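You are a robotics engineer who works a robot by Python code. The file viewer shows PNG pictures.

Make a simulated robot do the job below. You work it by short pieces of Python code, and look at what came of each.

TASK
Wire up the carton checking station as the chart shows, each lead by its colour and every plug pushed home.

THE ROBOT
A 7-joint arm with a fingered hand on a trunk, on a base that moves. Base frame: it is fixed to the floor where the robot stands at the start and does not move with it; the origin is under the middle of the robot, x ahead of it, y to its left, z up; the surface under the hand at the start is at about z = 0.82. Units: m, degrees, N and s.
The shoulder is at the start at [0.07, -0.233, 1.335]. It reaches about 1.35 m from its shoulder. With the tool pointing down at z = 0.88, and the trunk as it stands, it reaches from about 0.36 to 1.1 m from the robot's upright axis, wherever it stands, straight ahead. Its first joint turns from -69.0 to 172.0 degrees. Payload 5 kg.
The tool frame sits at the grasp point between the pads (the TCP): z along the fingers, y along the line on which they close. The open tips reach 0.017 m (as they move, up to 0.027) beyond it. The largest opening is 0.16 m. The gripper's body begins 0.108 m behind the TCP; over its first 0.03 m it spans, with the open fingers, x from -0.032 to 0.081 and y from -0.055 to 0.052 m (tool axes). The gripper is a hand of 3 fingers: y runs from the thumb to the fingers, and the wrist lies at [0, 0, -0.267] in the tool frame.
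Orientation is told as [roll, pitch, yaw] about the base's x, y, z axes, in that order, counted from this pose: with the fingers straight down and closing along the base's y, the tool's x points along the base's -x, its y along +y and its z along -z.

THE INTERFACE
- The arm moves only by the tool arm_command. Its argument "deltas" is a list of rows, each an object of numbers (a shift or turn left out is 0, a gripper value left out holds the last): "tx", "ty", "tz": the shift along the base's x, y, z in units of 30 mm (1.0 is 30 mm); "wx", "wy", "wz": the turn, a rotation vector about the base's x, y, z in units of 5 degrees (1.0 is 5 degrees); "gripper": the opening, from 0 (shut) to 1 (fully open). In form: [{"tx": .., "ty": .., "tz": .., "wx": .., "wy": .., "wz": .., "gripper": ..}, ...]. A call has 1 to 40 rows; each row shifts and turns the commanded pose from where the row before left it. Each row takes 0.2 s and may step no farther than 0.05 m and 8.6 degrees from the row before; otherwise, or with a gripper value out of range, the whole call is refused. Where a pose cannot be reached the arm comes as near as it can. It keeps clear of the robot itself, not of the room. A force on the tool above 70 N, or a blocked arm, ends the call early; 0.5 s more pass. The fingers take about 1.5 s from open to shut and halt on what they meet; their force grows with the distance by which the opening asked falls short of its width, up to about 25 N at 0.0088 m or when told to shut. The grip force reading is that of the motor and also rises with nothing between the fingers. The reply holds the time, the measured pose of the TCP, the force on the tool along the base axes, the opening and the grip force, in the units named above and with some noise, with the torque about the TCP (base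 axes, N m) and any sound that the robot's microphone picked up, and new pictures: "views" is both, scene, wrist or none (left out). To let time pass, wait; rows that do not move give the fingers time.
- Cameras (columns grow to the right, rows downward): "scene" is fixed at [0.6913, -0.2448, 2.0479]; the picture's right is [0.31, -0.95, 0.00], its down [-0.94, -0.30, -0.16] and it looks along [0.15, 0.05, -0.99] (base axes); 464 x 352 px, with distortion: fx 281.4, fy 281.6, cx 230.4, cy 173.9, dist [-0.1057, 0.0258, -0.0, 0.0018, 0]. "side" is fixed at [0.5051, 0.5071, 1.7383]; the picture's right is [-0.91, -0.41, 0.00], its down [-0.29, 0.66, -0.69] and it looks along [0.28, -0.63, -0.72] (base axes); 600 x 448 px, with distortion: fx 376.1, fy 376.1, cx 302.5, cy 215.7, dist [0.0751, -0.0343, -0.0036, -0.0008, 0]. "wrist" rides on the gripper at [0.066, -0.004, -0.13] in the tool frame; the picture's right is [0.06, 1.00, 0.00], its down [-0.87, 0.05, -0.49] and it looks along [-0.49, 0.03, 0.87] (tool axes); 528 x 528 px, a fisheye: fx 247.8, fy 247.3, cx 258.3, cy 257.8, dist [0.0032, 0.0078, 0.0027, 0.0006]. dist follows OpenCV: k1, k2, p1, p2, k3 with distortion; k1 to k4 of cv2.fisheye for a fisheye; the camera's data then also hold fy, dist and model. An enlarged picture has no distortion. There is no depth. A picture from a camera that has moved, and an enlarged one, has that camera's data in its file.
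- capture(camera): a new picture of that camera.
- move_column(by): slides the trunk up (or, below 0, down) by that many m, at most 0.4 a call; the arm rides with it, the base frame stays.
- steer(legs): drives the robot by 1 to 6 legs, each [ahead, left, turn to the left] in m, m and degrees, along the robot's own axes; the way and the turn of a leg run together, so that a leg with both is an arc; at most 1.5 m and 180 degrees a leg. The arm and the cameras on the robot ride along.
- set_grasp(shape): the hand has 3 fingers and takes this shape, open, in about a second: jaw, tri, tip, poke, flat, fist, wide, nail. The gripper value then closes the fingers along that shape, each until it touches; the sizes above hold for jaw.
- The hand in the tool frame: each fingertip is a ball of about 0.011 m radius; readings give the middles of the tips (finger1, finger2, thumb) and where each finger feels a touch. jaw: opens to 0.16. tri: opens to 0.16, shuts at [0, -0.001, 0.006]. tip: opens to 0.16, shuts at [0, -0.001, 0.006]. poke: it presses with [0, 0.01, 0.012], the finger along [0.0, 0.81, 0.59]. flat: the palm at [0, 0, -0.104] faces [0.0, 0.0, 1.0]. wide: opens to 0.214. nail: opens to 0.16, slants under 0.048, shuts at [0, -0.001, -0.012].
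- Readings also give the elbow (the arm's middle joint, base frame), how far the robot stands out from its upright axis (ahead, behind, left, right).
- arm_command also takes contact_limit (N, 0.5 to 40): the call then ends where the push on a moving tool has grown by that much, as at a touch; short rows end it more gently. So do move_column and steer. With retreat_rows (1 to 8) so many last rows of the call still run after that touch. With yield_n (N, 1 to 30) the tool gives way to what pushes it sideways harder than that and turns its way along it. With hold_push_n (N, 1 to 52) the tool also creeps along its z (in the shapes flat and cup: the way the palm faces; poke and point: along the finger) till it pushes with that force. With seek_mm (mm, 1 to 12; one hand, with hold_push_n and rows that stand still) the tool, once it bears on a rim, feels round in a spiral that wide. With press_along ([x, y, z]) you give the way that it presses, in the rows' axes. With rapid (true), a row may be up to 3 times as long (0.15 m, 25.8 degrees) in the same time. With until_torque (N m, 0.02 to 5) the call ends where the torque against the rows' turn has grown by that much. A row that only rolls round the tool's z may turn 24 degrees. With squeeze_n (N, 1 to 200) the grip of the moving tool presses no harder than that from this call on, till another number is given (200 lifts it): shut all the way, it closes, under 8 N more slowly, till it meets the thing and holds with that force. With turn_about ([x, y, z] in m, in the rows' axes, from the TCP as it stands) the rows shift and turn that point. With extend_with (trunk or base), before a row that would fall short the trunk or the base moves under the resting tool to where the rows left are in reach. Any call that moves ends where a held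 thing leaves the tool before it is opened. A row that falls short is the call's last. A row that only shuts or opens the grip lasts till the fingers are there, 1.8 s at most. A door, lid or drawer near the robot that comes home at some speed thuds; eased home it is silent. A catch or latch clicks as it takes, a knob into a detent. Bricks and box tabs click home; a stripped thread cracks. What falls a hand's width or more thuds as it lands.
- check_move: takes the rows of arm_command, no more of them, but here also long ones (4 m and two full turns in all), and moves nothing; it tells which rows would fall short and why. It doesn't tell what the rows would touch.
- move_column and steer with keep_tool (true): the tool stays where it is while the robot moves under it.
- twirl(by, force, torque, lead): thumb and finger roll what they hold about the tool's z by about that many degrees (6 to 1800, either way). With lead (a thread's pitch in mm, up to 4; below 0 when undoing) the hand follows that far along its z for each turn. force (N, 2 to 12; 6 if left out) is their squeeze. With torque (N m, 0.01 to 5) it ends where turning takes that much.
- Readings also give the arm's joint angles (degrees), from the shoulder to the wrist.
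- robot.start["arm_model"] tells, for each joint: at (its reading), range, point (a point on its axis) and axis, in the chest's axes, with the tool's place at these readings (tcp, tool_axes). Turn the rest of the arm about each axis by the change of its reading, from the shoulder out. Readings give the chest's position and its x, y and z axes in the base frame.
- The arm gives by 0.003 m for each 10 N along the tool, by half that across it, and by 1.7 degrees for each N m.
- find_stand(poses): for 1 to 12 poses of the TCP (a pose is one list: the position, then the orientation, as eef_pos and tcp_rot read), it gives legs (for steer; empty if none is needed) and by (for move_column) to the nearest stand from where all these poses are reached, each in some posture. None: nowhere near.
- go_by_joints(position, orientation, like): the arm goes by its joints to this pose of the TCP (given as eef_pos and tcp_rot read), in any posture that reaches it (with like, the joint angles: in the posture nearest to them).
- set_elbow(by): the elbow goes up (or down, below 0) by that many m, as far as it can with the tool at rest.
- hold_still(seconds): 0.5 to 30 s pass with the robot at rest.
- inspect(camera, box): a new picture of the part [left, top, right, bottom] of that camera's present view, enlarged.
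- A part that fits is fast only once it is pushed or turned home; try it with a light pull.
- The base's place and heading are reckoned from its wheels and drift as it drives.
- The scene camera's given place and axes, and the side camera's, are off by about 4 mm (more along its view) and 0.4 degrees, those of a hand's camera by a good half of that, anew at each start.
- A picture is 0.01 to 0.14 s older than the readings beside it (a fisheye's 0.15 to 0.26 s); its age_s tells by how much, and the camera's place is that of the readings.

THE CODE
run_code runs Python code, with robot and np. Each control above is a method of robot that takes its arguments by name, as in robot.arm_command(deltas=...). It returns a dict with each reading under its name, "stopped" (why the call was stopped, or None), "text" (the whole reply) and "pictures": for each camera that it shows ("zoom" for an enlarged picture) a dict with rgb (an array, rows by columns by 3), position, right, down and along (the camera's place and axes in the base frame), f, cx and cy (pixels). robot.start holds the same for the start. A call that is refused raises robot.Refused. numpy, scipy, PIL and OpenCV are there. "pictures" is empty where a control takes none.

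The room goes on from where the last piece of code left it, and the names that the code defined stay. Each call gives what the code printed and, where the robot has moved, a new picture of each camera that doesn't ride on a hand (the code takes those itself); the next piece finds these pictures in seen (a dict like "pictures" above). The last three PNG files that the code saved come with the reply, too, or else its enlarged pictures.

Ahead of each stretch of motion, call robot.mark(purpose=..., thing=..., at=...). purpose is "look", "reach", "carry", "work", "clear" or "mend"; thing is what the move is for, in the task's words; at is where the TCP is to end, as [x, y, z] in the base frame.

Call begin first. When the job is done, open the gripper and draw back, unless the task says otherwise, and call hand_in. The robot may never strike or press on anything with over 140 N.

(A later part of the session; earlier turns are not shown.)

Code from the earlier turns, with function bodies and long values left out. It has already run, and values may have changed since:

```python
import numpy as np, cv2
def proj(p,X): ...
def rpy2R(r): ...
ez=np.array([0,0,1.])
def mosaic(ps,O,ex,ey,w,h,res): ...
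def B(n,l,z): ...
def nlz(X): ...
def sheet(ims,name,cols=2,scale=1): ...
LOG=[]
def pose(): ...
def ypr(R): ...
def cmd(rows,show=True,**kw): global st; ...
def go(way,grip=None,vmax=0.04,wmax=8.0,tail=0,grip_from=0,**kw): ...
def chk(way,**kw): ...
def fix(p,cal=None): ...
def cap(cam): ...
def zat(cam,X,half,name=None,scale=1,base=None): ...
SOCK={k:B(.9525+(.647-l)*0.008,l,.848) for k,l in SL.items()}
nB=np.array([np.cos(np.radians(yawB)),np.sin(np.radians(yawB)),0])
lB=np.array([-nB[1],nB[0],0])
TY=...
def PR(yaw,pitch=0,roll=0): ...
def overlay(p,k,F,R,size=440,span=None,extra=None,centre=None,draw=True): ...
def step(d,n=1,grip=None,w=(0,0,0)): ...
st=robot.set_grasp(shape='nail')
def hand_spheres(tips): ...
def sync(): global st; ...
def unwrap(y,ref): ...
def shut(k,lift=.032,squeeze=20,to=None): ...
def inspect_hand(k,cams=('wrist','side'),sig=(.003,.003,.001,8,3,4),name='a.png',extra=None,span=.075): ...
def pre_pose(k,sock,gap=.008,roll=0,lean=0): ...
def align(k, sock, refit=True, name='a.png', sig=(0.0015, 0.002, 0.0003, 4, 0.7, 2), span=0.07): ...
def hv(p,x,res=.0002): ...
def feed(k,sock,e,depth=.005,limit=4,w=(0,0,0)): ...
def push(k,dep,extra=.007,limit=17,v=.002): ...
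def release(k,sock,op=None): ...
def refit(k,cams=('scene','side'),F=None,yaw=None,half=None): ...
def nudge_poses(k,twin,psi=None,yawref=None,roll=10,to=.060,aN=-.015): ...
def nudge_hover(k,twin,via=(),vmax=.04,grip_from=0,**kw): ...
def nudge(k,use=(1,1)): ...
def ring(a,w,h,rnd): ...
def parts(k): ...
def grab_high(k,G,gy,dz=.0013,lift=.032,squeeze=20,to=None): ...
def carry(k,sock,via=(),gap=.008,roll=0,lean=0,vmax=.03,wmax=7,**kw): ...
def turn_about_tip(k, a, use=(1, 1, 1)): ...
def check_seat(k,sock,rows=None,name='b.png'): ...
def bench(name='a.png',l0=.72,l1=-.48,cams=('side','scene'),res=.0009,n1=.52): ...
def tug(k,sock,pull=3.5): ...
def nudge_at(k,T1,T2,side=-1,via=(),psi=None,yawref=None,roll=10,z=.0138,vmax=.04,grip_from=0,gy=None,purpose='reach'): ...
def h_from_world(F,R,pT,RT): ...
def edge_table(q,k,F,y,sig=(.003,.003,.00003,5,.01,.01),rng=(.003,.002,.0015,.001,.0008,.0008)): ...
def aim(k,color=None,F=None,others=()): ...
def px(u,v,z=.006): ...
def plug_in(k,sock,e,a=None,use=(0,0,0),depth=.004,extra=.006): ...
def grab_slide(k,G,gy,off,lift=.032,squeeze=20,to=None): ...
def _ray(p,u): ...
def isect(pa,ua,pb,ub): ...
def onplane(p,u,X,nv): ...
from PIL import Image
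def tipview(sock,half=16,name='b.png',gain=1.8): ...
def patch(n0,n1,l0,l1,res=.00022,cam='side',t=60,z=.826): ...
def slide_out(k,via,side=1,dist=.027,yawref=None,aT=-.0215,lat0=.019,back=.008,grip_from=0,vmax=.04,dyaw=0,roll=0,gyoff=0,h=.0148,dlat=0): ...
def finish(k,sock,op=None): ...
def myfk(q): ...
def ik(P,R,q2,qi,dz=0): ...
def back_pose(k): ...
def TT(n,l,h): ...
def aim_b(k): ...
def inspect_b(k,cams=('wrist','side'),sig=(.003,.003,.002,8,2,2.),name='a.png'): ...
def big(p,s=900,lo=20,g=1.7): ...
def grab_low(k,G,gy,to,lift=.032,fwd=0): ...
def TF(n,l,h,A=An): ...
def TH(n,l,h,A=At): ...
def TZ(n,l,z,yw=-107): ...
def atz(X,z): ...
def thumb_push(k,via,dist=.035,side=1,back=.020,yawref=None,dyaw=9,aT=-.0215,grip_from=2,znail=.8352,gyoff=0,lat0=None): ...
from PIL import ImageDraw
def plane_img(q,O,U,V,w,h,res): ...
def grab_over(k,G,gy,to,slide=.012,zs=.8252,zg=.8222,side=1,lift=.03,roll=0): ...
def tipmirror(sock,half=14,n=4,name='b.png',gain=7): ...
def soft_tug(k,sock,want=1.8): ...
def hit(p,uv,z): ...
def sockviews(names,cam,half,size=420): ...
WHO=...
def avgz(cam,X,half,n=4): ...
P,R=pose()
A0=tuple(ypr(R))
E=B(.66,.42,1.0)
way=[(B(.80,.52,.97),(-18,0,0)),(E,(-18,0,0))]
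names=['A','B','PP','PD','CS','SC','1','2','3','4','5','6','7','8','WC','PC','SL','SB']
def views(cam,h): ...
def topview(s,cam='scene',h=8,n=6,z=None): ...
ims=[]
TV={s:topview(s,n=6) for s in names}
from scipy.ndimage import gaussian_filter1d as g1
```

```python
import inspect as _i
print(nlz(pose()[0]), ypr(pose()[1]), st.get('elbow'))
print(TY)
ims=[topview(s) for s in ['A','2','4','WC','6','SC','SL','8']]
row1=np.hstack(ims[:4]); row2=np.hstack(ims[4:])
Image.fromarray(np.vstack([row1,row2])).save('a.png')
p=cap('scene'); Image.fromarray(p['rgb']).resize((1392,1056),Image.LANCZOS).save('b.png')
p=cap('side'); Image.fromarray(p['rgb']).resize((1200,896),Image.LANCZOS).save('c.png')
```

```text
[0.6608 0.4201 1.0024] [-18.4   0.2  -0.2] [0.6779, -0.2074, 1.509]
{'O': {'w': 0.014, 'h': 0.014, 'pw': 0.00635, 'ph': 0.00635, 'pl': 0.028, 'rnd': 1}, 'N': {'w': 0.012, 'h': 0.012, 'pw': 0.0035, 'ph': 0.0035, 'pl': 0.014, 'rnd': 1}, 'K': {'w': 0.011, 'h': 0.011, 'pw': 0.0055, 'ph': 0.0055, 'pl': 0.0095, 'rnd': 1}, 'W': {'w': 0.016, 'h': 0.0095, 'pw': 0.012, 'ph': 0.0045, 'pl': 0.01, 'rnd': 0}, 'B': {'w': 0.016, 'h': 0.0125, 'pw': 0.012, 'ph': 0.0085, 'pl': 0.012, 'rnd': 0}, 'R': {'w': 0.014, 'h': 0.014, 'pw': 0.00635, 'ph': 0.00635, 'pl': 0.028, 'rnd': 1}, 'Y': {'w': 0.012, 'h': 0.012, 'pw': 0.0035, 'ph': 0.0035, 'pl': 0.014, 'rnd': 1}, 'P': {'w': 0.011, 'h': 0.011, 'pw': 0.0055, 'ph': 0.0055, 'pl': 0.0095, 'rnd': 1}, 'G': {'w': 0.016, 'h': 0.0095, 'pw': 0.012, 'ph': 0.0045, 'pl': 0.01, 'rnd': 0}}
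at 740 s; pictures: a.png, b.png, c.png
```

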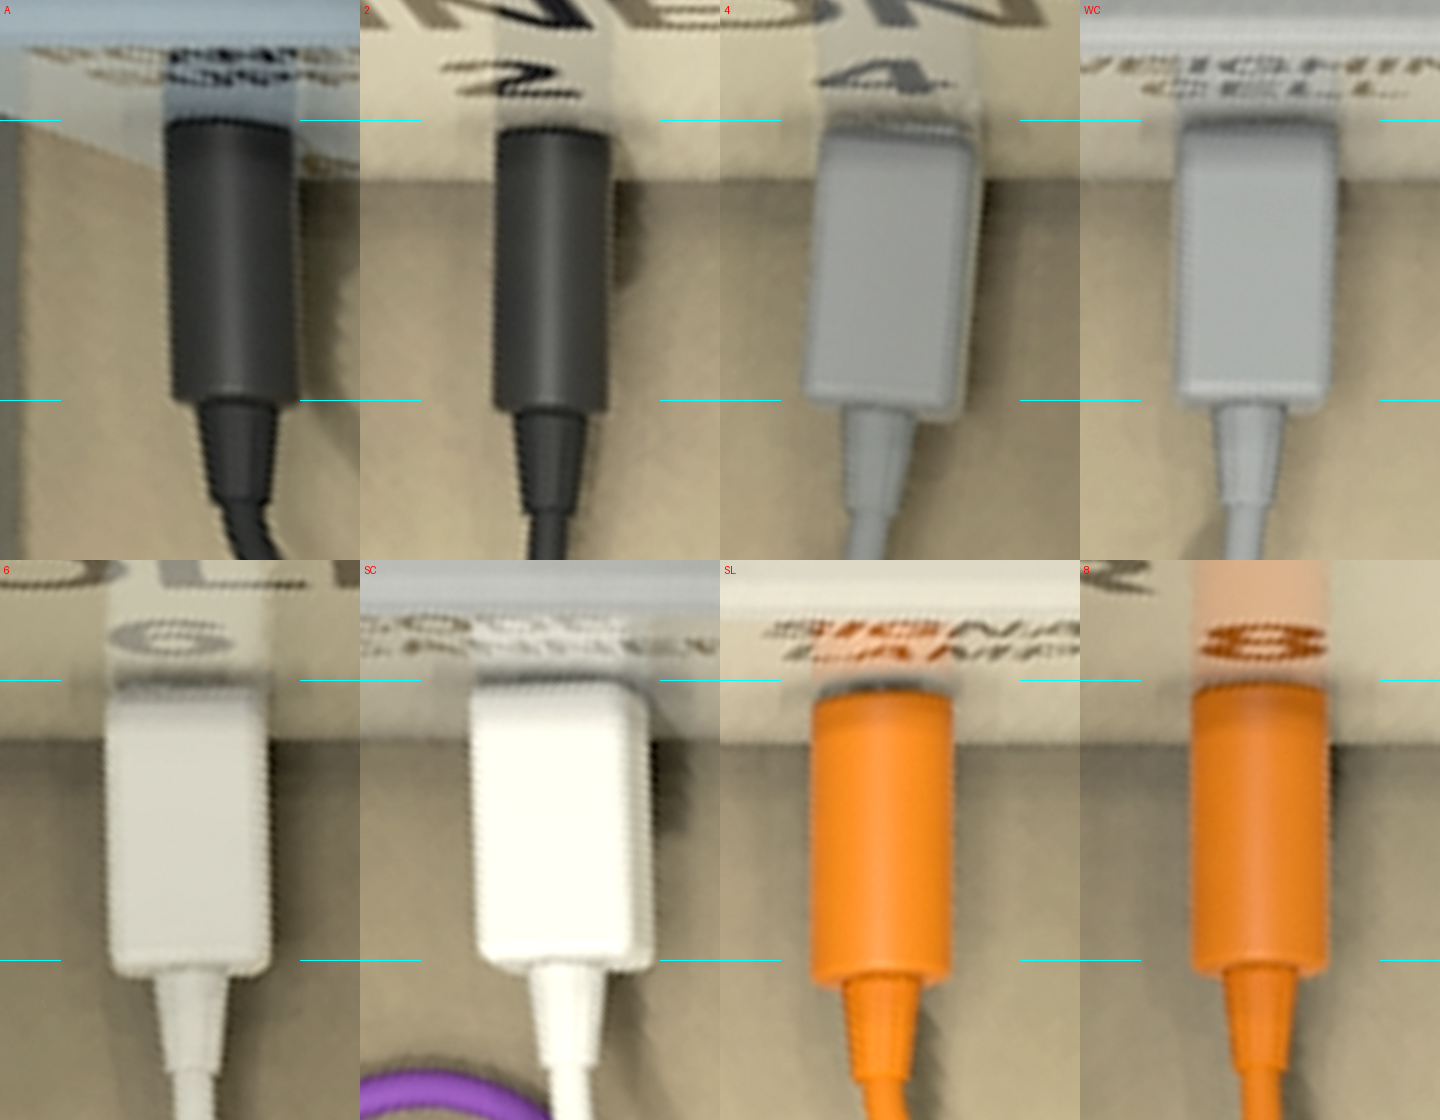

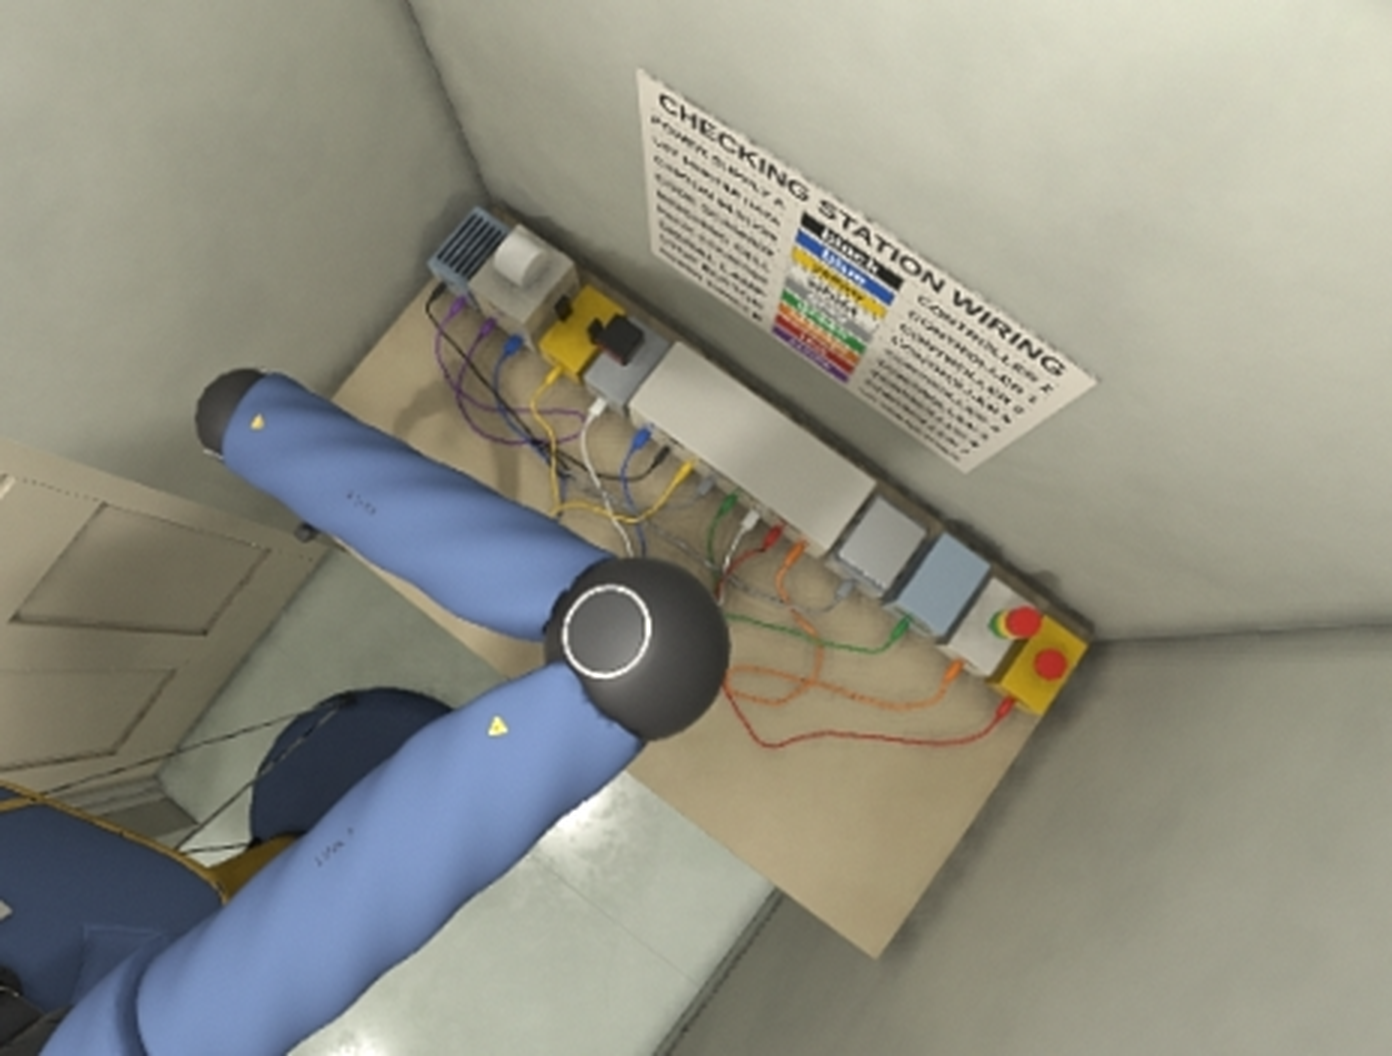

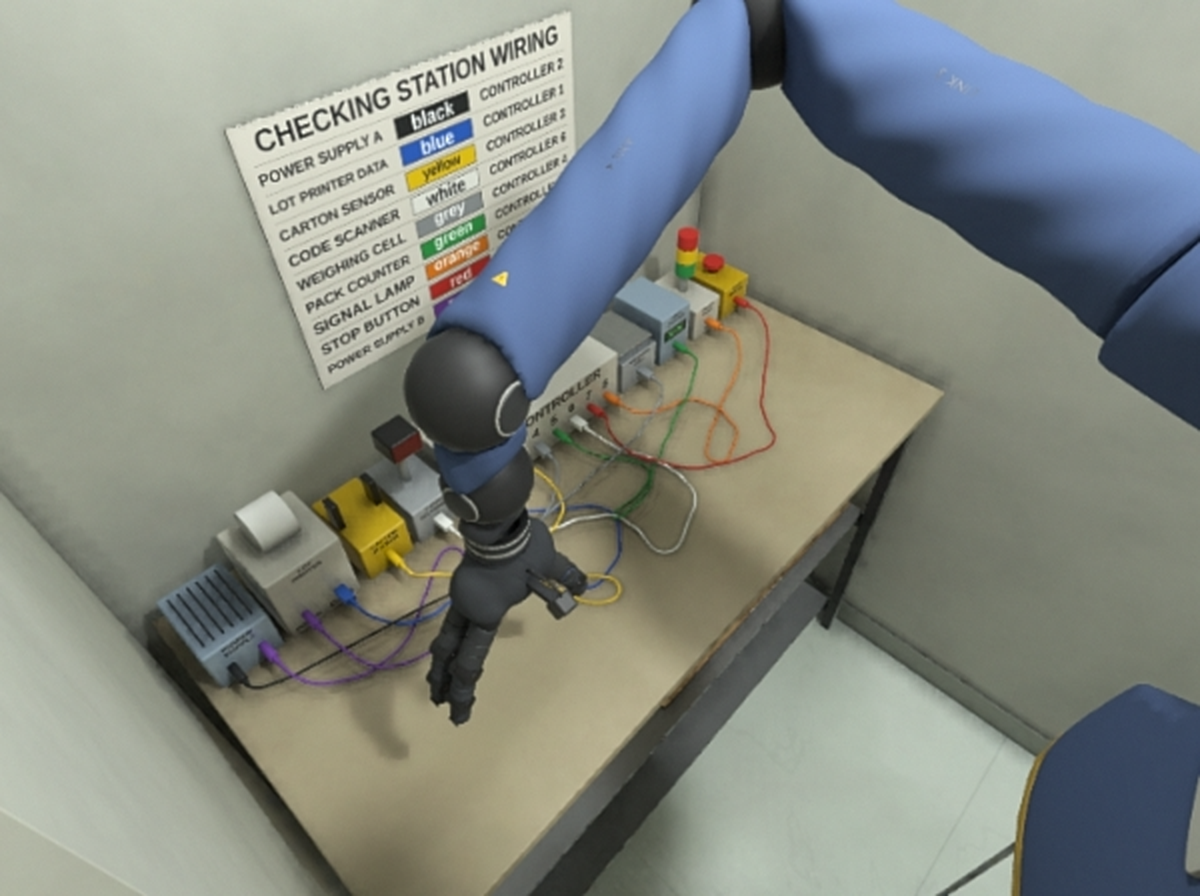

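```python
import types
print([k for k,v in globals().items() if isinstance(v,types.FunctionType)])
print(len(LOG)); print(type(LOG[-1]), list(LOG[-1].keys()) if isinstance(LOG[-1],dict) else LOG[-1])
print(st['text'])
for i,e in enumerate(LOG):
    try:
        P=nlz(np.array(e['eef_pos']))
        if P[0]>0.925 and -0.06<P[1]<0.26 and P[2]<0.875:
            F=np.array(e.get('mean force',e['wrist_force']))
            print(i,round(e.get('time',0),1),P.round(4),ypr(rpy2R(e['tcp_rot'])).round(1),e.get('gripper_opening',e.get('opening')),np.round([F@nB,F@lB,F[2]],1))
    except Exception as ex:
        if i<2: print(ex)
```

```text
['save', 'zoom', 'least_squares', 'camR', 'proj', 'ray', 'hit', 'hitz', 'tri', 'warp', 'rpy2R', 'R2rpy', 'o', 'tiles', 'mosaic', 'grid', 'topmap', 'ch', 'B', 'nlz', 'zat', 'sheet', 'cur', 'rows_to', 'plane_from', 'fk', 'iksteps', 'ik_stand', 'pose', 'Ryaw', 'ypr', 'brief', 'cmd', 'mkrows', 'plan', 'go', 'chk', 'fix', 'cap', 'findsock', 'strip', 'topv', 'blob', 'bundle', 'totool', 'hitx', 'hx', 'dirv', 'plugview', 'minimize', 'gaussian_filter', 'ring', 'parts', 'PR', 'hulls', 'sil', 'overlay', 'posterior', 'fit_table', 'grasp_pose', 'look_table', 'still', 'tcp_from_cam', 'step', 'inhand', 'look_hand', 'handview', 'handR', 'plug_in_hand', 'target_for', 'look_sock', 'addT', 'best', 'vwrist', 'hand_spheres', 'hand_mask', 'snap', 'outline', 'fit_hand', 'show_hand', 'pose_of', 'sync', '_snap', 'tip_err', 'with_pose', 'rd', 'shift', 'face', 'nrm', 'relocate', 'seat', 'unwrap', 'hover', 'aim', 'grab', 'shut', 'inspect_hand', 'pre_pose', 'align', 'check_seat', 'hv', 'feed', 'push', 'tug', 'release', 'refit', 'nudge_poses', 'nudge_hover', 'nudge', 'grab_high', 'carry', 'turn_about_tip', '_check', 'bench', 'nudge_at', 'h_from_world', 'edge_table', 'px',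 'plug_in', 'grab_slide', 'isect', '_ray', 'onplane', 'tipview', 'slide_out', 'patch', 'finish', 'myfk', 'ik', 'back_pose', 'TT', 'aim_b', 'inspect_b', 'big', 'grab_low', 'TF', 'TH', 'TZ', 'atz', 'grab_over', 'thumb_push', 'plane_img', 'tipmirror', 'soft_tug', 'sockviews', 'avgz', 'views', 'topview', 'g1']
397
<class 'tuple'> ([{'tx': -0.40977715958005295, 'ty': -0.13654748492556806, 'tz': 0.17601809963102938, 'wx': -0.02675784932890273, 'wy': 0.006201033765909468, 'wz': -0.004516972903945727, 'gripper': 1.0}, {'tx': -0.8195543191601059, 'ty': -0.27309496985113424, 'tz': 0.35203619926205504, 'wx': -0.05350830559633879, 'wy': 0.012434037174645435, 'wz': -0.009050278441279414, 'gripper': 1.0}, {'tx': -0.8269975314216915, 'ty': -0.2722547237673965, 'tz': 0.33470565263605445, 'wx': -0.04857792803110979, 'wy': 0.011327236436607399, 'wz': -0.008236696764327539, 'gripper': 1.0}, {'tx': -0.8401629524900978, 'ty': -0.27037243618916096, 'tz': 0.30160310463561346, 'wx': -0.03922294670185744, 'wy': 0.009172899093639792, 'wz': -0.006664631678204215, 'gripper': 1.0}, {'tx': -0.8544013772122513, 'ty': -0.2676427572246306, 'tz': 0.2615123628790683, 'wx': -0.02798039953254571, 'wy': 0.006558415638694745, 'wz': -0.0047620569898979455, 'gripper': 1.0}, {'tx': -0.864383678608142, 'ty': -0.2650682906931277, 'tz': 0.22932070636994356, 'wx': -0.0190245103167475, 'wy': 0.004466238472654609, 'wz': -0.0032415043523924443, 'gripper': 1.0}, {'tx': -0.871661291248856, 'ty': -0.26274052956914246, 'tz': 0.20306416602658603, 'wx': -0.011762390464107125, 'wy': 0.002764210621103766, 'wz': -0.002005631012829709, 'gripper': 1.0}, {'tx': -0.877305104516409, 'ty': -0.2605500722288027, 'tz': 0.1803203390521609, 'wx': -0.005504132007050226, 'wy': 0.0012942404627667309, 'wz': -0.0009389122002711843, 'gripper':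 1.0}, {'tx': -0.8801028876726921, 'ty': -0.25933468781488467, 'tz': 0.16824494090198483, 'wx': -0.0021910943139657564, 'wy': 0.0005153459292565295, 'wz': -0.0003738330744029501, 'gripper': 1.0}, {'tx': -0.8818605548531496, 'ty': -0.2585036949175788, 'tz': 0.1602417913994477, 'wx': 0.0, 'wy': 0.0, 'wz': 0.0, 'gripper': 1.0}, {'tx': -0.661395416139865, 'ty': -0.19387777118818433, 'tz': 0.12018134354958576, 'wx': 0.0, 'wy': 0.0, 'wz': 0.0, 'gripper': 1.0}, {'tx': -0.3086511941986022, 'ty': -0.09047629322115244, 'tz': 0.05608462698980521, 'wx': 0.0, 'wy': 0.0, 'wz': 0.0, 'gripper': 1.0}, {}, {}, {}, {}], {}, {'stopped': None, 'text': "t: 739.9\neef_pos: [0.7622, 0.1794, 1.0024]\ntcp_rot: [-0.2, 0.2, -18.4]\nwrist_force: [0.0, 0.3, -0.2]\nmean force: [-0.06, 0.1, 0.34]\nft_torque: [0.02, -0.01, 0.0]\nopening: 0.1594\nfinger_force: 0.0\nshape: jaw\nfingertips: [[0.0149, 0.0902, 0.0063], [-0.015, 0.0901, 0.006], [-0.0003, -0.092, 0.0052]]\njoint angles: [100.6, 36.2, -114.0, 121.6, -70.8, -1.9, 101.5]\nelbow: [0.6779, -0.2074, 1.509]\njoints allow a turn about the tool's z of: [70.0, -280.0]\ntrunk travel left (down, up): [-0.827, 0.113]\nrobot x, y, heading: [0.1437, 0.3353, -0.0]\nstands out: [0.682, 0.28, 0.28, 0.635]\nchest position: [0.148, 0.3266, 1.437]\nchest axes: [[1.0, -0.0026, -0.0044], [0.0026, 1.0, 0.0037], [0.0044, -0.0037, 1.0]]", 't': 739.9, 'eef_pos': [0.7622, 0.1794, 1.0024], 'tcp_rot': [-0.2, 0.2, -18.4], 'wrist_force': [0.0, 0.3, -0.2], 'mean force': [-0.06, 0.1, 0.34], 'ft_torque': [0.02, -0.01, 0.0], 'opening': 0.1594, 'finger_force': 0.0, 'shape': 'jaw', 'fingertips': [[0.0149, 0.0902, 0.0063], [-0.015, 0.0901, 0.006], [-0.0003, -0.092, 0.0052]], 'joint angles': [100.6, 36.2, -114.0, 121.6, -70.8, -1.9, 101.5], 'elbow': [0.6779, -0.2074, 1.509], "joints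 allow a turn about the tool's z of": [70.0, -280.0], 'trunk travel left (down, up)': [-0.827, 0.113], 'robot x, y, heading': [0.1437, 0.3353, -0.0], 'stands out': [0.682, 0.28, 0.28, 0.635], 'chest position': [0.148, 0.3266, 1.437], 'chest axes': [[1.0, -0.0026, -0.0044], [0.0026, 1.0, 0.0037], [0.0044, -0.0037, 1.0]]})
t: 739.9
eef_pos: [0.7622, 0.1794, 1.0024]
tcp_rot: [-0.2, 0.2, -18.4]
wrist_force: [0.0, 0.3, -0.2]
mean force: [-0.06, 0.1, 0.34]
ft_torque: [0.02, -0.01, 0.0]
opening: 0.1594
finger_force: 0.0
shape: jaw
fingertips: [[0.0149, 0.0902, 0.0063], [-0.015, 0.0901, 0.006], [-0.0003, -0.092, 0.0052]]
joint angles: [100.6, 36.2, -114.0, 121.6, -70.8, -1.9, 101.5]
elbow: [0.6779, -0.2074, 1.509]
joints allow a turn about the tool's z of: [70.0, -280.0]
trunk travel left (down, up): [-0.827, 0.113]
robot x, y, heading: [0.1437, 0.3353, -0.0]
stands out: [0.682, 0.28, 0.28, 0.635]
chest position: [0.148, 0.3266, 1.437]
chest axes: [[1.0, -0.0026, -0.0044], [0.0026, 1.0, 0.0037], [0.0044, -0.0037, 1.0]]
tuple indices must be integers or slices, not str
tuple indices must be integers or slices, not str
at 740 s; pictures: none, as the robot has not moved
```

```python
for i,(rows,kw,e) in enumerate(LOG):
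    P=nlz(np.array(e['eef_pos']))
    if P[0]>0.925 and (-0.06<P[1]<0.26 or i>370 or -0.34<P[1]<-0.29) and P[2]<0.882:
        F=np.array(e.get('mean force',e['wrist_force']))
        print(i,e['t'],e['shape'],P.round(4),ypr(rpy2R(e['tcp_rot'])).round(1),e['opening'],np.round([F@nB,F@lB,F[2]],1),kw,[k for k in e if 'touch' in k and print(e[k],end=' ')])
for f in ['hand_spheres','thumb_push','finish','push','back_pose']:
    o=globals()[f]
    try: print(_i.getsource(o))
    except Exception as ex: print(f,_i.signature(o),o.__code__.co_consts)
```

```text
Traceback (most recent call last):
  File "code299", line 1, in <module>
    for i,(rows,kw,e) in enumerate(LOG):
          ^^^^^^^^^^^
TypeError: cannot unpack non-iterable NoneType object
at 740 s; pictures: none, as the robot has not moved
```

```python
for i,L_ in enumerate(LOG):
    if not L_: continue
    rows,kw,e=L_
    P=nlz(np.array(e['eef_pos']))
    if P[0]>0.925 and (-0.06<P[1]<0.26 or i>370 or -0.34<P[1]<-0.29) and P[2]<0.882:
        F=np.array(e.get('mean force',e['wrist_force']))
        print(i,e['t'],e['shape'],P.round(4),ypr(rpy2R(e['tcp_rot'])).round(1),e['opening'],np.round([F@nB,F@lB,F[2]],1),kw,[e[k] for k in e if 'touch' in k])
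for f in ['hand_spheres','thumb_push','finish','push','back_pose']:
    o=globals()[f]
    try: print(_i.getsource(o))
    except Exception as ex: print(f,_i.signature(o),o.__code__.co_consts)
```

```text
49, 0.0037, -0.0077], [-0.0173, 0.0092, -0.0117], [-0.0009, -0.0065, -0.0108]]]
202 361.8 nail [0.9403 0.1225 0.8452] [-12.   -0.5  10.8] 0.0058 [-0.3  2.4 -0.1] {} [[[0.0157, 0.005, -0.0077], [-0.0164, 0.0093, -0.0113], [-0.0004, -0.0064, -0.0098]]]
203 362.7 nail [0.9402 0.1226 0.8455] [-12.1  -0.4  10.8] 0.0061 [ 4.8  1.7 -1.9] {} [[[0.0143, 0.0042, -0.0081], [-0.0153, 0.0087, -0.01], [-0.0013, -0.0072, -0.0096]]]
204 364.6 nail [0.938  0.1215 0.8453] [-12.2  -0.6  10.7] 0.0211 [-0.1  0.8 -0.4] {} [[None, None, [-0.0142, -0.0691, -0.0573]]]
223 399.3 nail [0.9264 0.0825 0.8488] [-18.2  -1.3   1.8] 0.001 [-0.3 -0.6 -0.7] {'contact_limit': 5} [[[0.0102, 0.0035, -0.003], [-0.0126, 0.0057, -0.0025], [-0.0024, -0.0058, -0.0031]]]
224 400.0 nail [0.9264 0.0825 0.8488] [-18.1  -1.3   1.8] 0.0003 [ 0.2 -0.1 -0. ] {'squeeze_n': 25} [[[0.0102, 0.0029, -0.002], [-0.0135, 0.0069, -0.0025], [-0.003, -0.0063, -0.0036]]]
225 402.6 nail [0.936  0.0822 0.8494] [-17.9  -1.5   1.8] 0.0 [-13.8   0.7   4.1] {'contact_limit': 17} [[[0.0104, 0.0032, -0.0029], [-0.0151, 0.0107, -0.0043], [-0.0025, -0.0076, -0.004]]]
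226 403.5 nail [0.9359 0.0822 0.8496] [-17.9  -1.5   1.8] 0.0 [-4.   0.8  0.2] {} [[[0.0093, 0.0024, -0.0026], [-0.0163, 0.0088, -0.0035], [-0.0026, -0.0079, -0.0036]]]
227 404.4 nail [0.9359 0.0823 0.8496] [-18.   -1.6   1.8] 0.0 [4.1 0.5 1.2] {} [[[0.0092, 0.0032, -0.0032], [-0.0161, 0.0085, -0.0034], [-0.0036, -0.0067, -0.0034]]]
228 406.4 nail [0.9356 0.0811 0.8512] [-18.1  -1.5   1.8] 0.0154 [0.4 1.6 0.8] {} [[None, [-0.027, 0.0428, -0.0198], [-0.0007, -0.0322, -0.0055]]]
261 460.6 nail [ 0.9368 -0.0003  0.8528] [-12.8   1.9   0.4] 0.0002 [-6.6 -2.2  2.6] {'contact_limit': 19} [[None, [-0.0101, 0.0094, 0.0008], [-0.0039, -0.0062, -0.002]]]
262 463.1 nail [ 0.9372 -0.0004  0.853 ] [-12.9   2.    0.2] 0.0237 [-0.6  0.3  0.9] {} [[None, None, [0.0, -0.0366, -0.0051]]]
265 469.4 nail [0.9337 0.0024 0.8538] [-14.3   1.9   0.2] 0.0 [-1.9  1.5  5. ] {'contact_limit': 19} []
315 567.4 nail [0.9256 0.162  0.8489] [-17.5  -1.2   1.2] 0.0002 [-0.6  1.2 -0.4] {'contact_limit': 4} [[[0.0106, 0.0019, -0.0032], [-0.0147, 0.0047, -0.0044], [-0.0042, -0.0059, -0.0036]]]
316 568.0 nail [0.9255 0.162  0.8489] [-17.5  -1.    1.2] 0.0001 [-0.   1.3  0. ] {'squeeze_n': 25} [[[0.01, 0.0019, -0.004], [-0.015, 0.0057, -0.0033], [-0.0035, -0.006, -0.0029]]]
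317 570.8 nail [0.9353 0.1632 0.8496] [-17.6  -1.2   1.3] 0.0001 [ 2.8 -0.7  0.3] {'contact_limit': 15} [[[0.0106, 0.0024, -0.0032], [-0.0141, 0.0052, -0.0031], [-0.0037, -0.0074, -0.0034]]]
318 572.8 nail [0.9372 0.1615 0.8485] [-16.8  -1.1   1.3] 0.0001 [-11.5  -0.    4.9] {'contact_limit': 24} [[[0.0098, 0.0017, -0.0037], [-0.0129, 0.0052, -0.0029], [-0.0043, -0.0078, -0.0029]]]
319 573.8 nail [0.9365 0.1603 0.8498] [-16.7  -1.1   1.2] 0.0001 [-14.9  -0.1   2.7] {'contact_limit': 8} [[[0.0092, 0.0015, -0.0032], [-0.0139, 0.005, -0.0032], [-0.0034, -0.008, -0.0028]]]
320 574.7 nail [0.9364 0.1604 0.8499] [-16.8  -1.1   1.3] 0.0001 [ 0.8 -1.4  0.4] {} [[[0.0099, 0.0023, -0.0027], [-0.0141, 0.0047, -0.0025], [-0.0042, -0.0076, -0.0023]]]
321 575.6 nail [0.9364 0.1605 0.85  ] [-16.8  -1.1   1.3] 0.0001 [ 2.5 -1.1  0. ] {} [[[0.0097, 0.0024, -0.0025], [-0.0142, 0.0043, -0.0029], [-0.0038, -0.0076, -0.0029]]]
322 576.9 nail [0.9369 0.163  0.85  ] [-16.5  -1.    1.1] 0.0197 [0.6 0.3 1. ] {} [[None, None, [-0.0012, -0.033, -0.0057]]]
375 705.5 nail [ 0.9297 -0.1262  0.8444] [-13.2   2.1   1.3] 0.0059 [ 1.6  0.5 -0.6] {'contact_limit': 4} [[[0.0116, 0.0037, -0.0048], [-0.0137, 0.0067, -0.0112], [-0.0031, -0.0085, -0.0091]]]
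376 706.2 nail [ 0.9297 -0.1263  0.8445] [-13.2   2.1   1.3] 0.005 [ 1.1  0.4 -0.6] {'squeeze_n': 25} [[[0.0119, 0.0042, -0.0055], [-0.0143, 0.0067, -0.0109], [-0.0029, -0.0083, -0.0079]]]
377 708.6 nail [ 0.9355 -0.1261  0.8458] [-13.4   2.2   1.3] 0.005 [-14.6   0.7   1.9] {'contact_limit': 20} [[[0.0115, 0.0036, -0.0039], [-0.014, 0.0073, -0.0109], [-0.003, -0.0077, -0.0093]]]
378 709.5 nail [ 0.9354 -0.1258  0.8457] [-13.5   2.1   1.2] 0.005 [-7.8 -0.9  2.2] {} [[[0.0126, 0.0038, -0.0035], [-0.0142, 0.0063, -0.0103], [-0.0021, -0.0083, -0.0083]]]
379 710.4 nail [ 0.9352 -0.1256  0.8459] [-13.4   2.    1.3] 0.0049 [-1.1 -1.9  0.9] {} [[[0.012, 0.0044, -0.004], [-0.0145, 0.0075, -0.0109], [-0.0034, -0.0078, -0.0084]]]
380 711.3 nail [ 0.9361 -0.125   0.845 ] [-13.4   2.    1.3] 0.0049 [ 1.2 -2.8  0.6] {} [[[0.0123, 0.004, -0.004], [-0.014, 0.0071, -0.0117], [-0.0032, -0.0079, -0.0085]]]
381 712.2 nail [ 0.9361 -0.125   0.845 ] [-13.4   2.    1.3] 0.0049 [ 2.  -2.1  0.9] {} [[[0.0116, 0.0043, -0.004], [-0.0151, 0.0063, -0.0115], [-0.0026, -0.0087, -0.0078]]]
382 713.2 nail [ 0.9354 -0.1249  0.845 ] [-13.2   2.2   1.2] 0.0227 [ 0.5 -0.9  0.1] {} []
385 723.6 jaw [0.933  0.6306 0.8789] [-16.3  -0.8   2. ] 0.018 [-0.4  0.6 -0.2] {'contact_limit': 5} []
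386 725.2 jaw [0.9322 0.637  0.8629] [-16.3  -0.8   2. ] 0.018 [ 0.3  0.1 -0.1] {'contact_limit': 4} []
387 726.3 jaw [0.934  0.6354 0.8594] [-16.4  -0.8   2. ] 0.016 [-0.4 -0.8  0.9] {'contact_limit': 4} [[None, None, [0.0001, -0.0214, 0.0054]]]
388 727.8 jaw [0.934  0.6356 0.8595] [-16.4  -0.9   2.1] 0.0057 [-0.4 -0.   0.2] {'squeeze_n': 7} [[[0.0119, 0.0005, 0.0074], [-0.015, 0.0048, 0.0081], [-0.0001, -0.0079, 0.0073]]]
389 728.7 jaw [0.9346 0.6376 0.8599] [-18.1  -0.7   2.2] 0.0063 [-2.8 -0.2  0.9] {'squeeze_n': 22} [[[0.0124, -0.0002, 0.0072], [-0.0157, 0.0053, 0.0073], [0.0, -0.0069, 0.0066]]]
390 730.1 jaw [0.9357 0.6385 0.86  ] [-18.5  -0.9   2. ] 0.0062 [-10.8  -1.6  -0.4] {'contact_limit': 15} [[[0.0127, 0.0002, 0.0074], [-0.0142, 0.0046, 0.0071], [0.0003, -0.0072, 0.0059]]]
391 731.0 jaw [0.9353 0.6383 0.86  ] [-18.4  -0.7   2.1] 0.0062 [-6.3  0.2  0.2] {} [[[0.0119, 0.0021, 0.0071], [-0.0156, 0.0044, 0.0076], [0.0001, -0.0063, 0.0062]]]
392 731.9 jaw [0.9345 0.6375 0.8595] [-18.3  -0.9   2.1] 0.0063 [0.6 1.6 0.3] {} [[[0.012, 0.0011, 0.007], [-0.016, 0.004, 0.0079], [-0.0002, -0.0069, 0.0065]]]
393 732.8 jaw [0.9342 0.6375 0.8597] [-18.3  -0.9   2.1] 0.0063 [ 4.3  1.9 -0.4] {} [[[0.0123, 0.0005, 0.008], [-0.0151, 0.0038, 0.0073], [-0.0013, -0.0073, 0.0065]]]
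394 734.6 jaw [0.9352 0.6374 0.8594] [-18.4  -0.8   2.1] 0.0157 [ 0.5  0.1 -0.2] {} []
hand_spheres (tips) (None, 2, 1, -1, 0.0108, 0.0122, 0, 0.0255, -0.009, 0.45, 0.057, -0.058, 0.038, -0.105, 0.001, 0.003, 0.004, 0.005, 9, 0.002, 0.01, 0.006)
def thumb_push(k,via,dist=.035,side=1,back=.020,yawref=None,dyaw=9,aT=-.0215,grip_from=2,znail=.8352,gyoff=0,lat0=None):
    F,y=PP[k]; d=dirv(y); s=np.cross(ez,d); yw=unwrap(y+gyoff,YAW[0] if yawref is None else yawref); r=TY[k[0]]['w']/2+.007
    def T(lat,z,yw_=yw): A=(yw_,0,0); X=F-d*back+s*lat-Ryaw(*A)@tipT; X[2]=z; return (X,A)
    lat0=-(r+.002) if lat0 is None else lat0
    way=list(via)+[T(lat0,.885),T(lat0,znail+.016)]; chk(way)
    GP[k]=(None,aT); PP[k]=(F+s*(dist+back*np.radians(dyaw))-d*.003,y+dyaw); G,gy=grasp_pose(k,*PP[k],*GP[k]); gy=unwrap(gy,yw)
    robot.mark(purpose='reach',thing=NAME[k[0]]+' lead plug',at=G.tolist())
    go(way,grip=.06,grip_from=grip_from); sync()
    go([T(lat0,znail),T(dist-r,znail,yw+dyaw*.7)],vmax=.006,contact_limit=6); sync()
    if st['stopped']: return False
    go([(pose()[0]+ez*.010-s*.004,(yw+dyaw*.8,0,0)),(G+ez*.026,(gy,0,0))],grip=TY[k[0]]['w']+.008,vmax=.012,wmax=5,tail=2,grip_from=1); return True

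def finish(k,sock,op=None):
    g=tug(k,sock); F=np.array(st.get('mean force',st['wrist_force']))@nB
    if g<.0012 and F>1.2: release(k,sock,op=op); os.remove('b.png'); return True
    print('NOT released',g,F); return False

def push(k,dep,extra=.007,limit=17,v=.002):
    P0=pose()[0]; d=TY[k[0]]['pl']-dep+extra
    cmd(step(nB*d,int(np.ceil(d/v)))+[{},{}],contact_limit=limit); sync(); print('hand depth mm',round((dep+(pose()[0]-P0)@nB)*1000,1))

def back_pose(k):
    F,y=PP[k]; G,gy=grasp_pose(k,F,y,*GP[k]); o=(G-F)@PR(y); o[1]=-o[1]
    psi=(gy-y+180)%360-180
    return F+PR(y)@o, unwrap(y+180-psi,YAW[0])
at 740 s; pictures: none, as the robot has not moved
```

```python
for i,L_ in enumerate(LOG[:202]):
    if not L_: continue
    rows,kw,e=L_
    P=nlz(np.array(e['eef_pos']))
    if P[0]>0.930 and (abs(P[1]-.2014)<.01 or abs(P[1]-.1214)<.01 or abs(P[1]-.0414)<.01 or abs(P[1]+.318)<.01) and P[2]<0.87:
        F=np.array(e.get('mean force',e['wrist_force']))
        print(i,e['shape'],P.round(4),ypr(rpy2R(e['tcp_rot'])).round(1),e['opening'],np.round([F@nB,F@lB,F[2]],1),kw)
for i in (385,387,388,390,394): print(LOG[i][2]['fingertips'])
hs=hand_spheres(np.array(LOG[388][2]['fingertips']))
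print(type(hs),len(hs)); print(np.round(np.array([np.r_[h[0],h[1]] for h in hs]) if isinstance(hs,list) else hs,4)[:30])
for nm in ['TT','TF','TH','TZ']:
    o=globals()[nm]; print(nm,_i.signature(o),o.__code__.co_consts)
```

```text
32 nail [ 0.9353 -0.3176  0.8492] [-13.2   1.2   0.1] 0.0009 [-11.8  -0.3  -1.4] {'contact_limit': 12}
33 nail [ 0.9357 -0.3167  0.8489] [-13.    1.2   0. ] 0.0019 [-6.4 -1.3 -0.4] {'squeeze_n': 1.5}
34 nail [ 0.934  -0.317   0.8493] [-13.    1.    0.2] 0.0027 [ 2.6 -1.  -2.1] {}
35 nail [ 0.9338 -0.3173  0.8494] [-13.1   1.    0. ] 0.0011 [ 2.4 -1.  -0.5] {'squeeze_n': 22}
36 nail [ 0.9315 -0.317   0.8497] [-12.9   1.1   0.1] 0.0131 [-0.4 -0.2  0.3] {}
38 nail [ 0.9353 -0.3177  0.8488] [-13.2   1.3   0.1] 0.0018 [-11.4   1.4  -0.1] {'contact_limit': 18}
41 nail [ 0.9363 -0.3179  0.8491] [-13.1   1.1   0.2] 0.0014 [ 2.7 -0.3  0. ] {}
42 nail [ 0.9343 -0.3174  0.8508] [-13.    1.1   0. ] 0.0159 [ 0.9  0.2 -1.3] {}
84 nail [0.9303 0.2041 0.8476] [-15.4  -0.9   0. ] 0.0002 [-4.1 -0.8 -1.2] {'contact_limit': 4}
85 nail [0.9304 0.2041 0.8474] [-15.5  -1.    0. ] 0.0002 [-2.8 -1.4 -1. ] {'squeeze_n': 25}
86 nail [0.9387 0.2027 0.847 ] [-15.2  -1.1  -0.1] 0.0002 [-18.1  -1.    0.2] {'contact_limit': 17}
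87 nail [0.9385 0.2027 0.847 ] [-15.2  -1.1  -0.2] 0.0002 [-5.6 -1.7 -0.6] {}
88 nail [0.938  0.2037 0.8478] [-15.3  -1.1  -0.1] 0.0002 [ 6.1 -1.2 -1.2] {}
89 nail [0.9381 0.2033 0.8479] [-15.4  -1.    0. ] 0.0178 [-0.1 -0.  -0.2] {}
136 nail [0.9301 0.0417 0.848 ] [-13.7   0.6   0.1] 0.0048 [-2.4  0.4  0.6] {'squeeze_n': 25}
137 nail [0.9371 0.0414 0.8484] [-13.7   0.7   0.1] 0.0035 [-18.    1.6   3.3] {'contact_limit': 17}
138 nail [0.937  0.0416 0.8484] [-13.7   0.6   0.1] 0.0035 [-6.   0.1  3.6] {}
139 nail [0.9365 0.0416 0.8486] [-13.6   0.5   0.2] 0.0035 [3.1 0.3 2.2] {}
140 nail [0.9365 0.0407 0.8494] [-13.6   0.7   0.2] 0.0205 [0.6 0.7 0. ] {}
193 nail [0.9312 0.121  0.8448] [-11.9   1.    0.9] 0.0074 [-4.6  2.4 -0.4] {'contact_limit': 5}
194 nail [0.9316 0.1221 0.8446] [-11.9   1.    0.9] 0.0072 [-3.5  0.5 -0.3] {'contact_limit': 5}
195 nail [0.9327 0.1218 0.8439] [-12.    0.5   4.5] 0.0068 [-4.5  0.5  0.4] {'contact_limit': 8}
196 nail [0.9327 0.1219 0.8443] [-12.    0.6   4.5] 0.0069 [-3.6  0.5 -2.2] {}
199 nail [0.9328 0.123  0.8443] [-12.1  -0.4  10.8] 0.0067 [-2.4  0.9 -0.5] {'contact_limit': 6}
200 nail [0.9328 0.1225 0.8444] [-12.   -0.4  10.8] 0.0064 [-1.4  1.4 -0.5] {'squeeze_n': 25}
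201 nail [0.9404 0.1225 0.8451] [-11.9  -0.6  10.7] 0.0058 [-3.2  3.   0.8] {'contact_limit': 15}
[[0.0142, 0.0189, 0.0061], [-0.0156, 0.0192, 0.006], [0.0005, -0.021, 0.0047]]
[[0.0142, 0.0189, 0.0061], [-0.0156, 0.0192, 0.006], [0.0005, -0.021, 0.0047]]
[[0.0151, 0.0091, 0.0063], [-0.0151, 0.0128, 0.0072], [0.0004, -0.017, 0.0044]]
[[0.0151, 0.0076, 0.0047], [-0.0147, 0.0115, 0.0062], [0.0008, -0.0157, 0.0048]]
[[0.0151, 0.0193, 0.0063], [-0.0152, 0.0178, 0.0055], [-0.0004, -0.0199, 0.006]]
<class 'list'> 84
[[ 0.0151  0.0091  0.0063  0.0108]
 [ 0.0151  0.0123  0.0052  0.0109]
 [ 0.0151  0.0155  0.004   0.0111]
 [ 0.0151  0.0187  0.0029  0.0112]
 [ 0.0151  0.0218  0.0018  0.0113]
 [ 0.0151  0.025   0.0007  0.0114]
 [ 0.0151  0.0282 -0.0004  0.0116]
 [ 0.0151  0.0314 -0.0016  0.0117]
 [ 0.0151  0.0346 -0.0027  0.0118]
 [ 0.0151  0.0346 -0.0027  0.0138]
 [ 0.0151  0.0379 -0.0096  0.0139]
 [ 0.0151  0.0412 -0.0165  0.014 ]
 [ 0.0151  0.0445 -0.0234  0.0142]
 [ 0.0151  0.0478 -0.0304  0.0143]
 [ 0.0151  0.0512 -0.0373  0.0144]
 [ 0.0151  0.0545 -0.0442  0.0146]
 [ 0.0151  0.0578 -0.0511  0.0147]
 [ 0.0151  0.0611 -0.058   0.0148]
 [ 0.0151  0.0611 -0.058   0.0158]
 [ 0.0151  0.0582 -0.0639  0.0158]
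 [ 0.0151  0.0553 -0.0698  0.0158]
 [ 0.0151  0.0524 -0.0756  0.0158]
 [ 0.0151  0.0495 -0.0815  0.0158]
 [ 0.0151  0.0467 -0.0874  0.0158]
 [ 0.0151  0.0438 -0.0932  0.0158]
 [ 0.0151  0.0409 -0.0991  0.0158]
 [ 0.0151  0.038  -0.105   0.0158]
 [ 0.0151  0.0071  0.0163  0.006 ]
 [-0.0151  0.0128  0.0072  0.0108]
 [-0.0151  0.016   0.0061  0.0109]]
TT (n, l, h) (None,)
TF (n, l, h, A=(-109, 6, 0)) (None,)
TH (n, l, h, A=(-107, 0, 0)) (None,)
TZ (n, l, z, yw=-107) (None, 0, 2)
at 740 s; pictures: none, as the robot has not moved
```

```python
A2=(-16.5,-1,0)
way=[(B(0.86,0.255,0.945),(-17,-.6,0)),(B(0.928,0.2014,0.905),A2),(B(0.932,0.2014,0.883),A2)]
chk(way)
robot.mark(purpose='mend',thing='black lead plug in controller socket 2',at=B(0.934,0.2014,0.865).tolist())
go(way,grip=0.015,tail=2); sync()
print(nlz(pose()[0]).round(4),ypr(pose()[1]).round(1),st['fingertips'],nlz(np.array(st['elbow'])))
def hoverview(s,name='a.png',half=110):
    p=zat('wrist',SOCK[s]-nB*.02+ez*.008,half)
    q=fix(p); im=Image.fromarray(np.clip((p['rgb']/255.)**.75*290-10,0,255).astype(np.uint8)); sc=1000/im.size[0]; im=im.resize((1000,1000),Image.LANCZOS); d=ImageDraw.Draw(im)
    def L(a,b,c):
        u=np.array(proj(q,a))*sc; v=np.array(proj(q,b))*sc; d.line([tuple(u),tuple(v)],fill=c)
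    i=names.index(s)
    for t in names[max(i-1,0):i+2]:
        if abs((SOCK[t]-SOCK[s])@lB)>.05: continue
        T=TY[WHO[t][0]]; z=ez*(0 if T['rnd'] else T['h']/2); w=lB*T['w']/2; X=SOCK[t]+z
        for a,b in [(X+w,X+w-nB*.028),(X-w,X-w-nB*.028),(X+w-nB*.028,X-w-nB*.028)]: L(a,b,(0,255,255))
    im.save(name); return p
p=hoverview('2')
```

```text
11 rows; every row is in reach
t 743.0 [0.9282 0.1985 0.8797] [-16.2  -1.3  -0.2] F [0.5 0.2 0.1] T [-0.01, 0.02, -0.04] op 0.0158 gf 0.0 elb [ 0.67 -0.09  1.45] q [94, 48, -122, 88, -61, 2, 56] 
[0.9287 0.1989 0.88  ] [-16.2  -1.2  -0.2] [[0.0148, 0.014, 0.0048], [-0.0148, 0.0133, 0.0048], [-0.0001, -0.0168, 0.0029]] [ 0.674  -0.0871  1.4468]
at 743 s; pictures: scene, side, a.png
```

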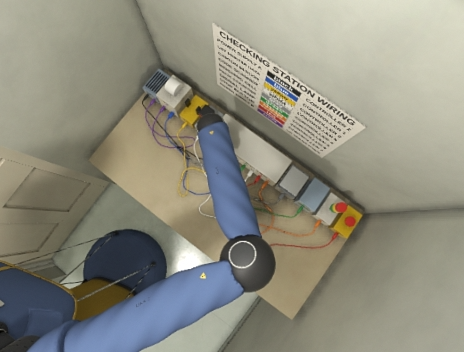

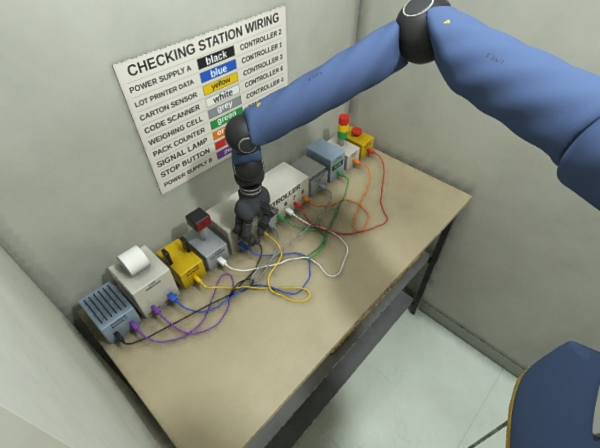

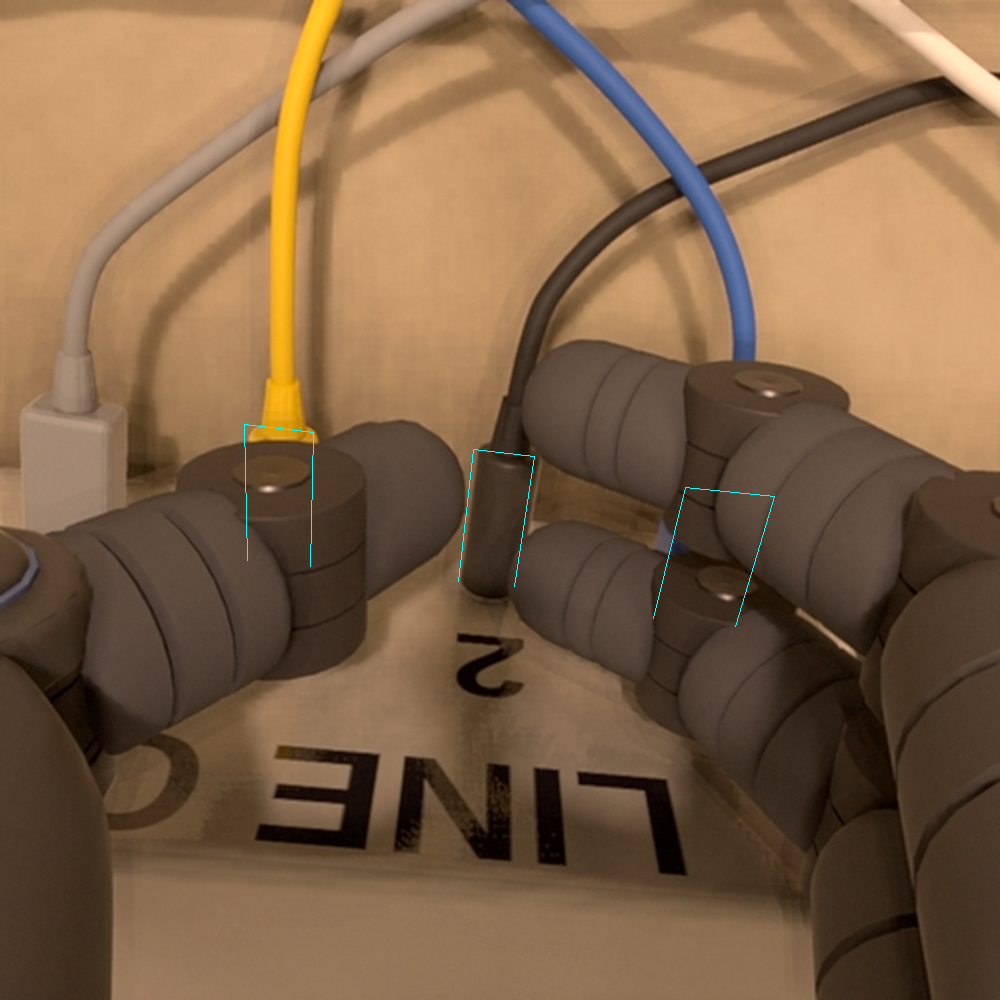

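```python
go([(B(0.9335,0.2020,0.8765),A2)],grip=0.019,vmax=.004,tail=3,contact_limit=4); sync()
print(nlz(pose()[0]).round(4),ypr(pose()[1]).round(1),st['opening'],st['fingertips'],[st[k] for k in st if 'touch' in k])
p=hoverview('2')
```

```text
t 744.1 [0.9338 0.2046 0.8768] [-16.5  -0.9   0.1] F [-0.   0.3  0.2] T [-0.01, 0.0, 0.0] op 0.0183 gf 0.0 elb [ 0.67 -0.08  1.45] q [94, 48, -122, 86, -61, 3, 56] 
[0.9343 0.2046 0.8771] [-16.5  -1.    0.2] 0.0183 [[0.0151, 0.0198, 0.0066], [-0.0151, 0.0198, 0.0065], [0.0004, -0.0217, 0.0048]] []
at 744 s; pictures: scene, side, a.png
```

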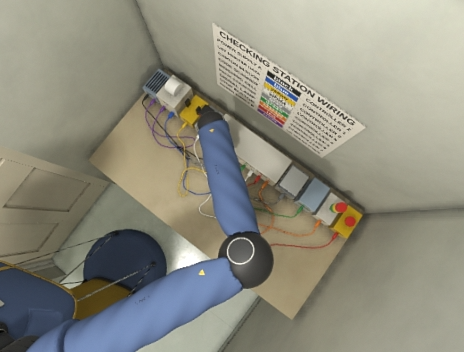

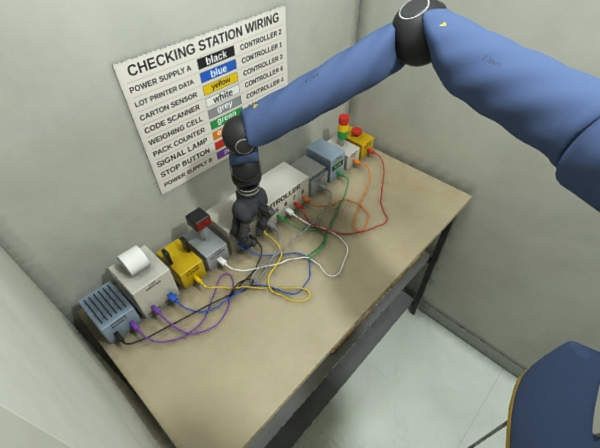

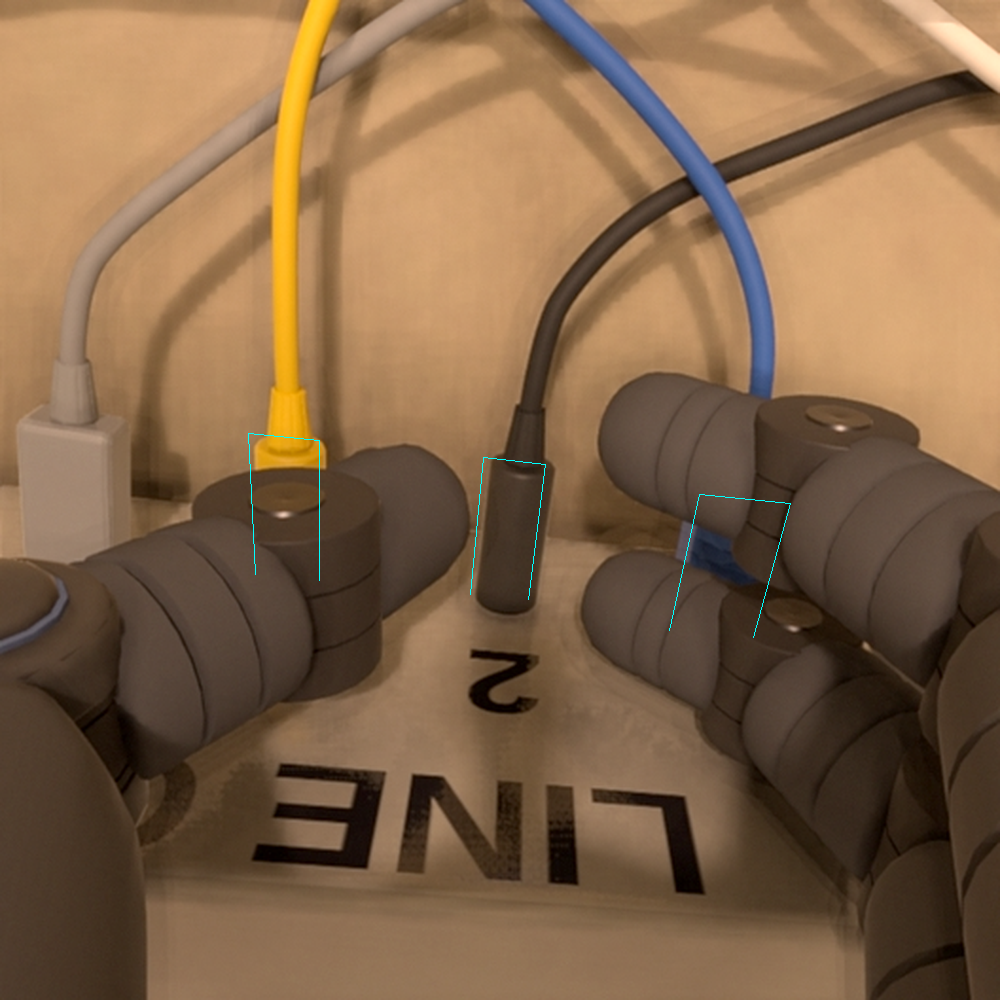

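```python
cmd(step(-lB*.0015-nB*.001-ez*.012,5,grip=0.015)+[{},{}],contact_limit=3); sync()
def rep():
    F=np.array(st.get('mean force',st['wrist_force']))
    print(nlz(pose()[0]).round(4),ypr(pose()[1]).round(1),'F',np.round([F@nB,F@lB,F[2]],1),st['opening'],st['fingertips'],[st[k] for k in st if 'touch' in k],st['stopped'])
rep(); p=hoverview('2')
```

```text
t 745.8 [0.9364 0.203  0.8668] [-16.5  -1.    0.2] F [-0.1 -0.8  1.1] T [0.02, 0.03, -0.02] op 0.0145 gf 0.0 elb [ 0.67 -0.08  1.44] q [94, 47, -123, 86, -59, 3, 56]  touch: [-, [-0.0144, 0.0293, 0.0076], -]
[0.936  0.2034 0.8667] [-16.6  -1.    0.3] F [-0.1 -0.8  1.1] 0.0145 [[0.0147, 0.018, 0.007], [-0.015, 0.0175, 0.0065], [0.0009, -0.019, 0.0047]] [[None, [-0.0144, 0.0293, 0.0076], None]] None
at 746 s; pictures: scene, side, a.png
```

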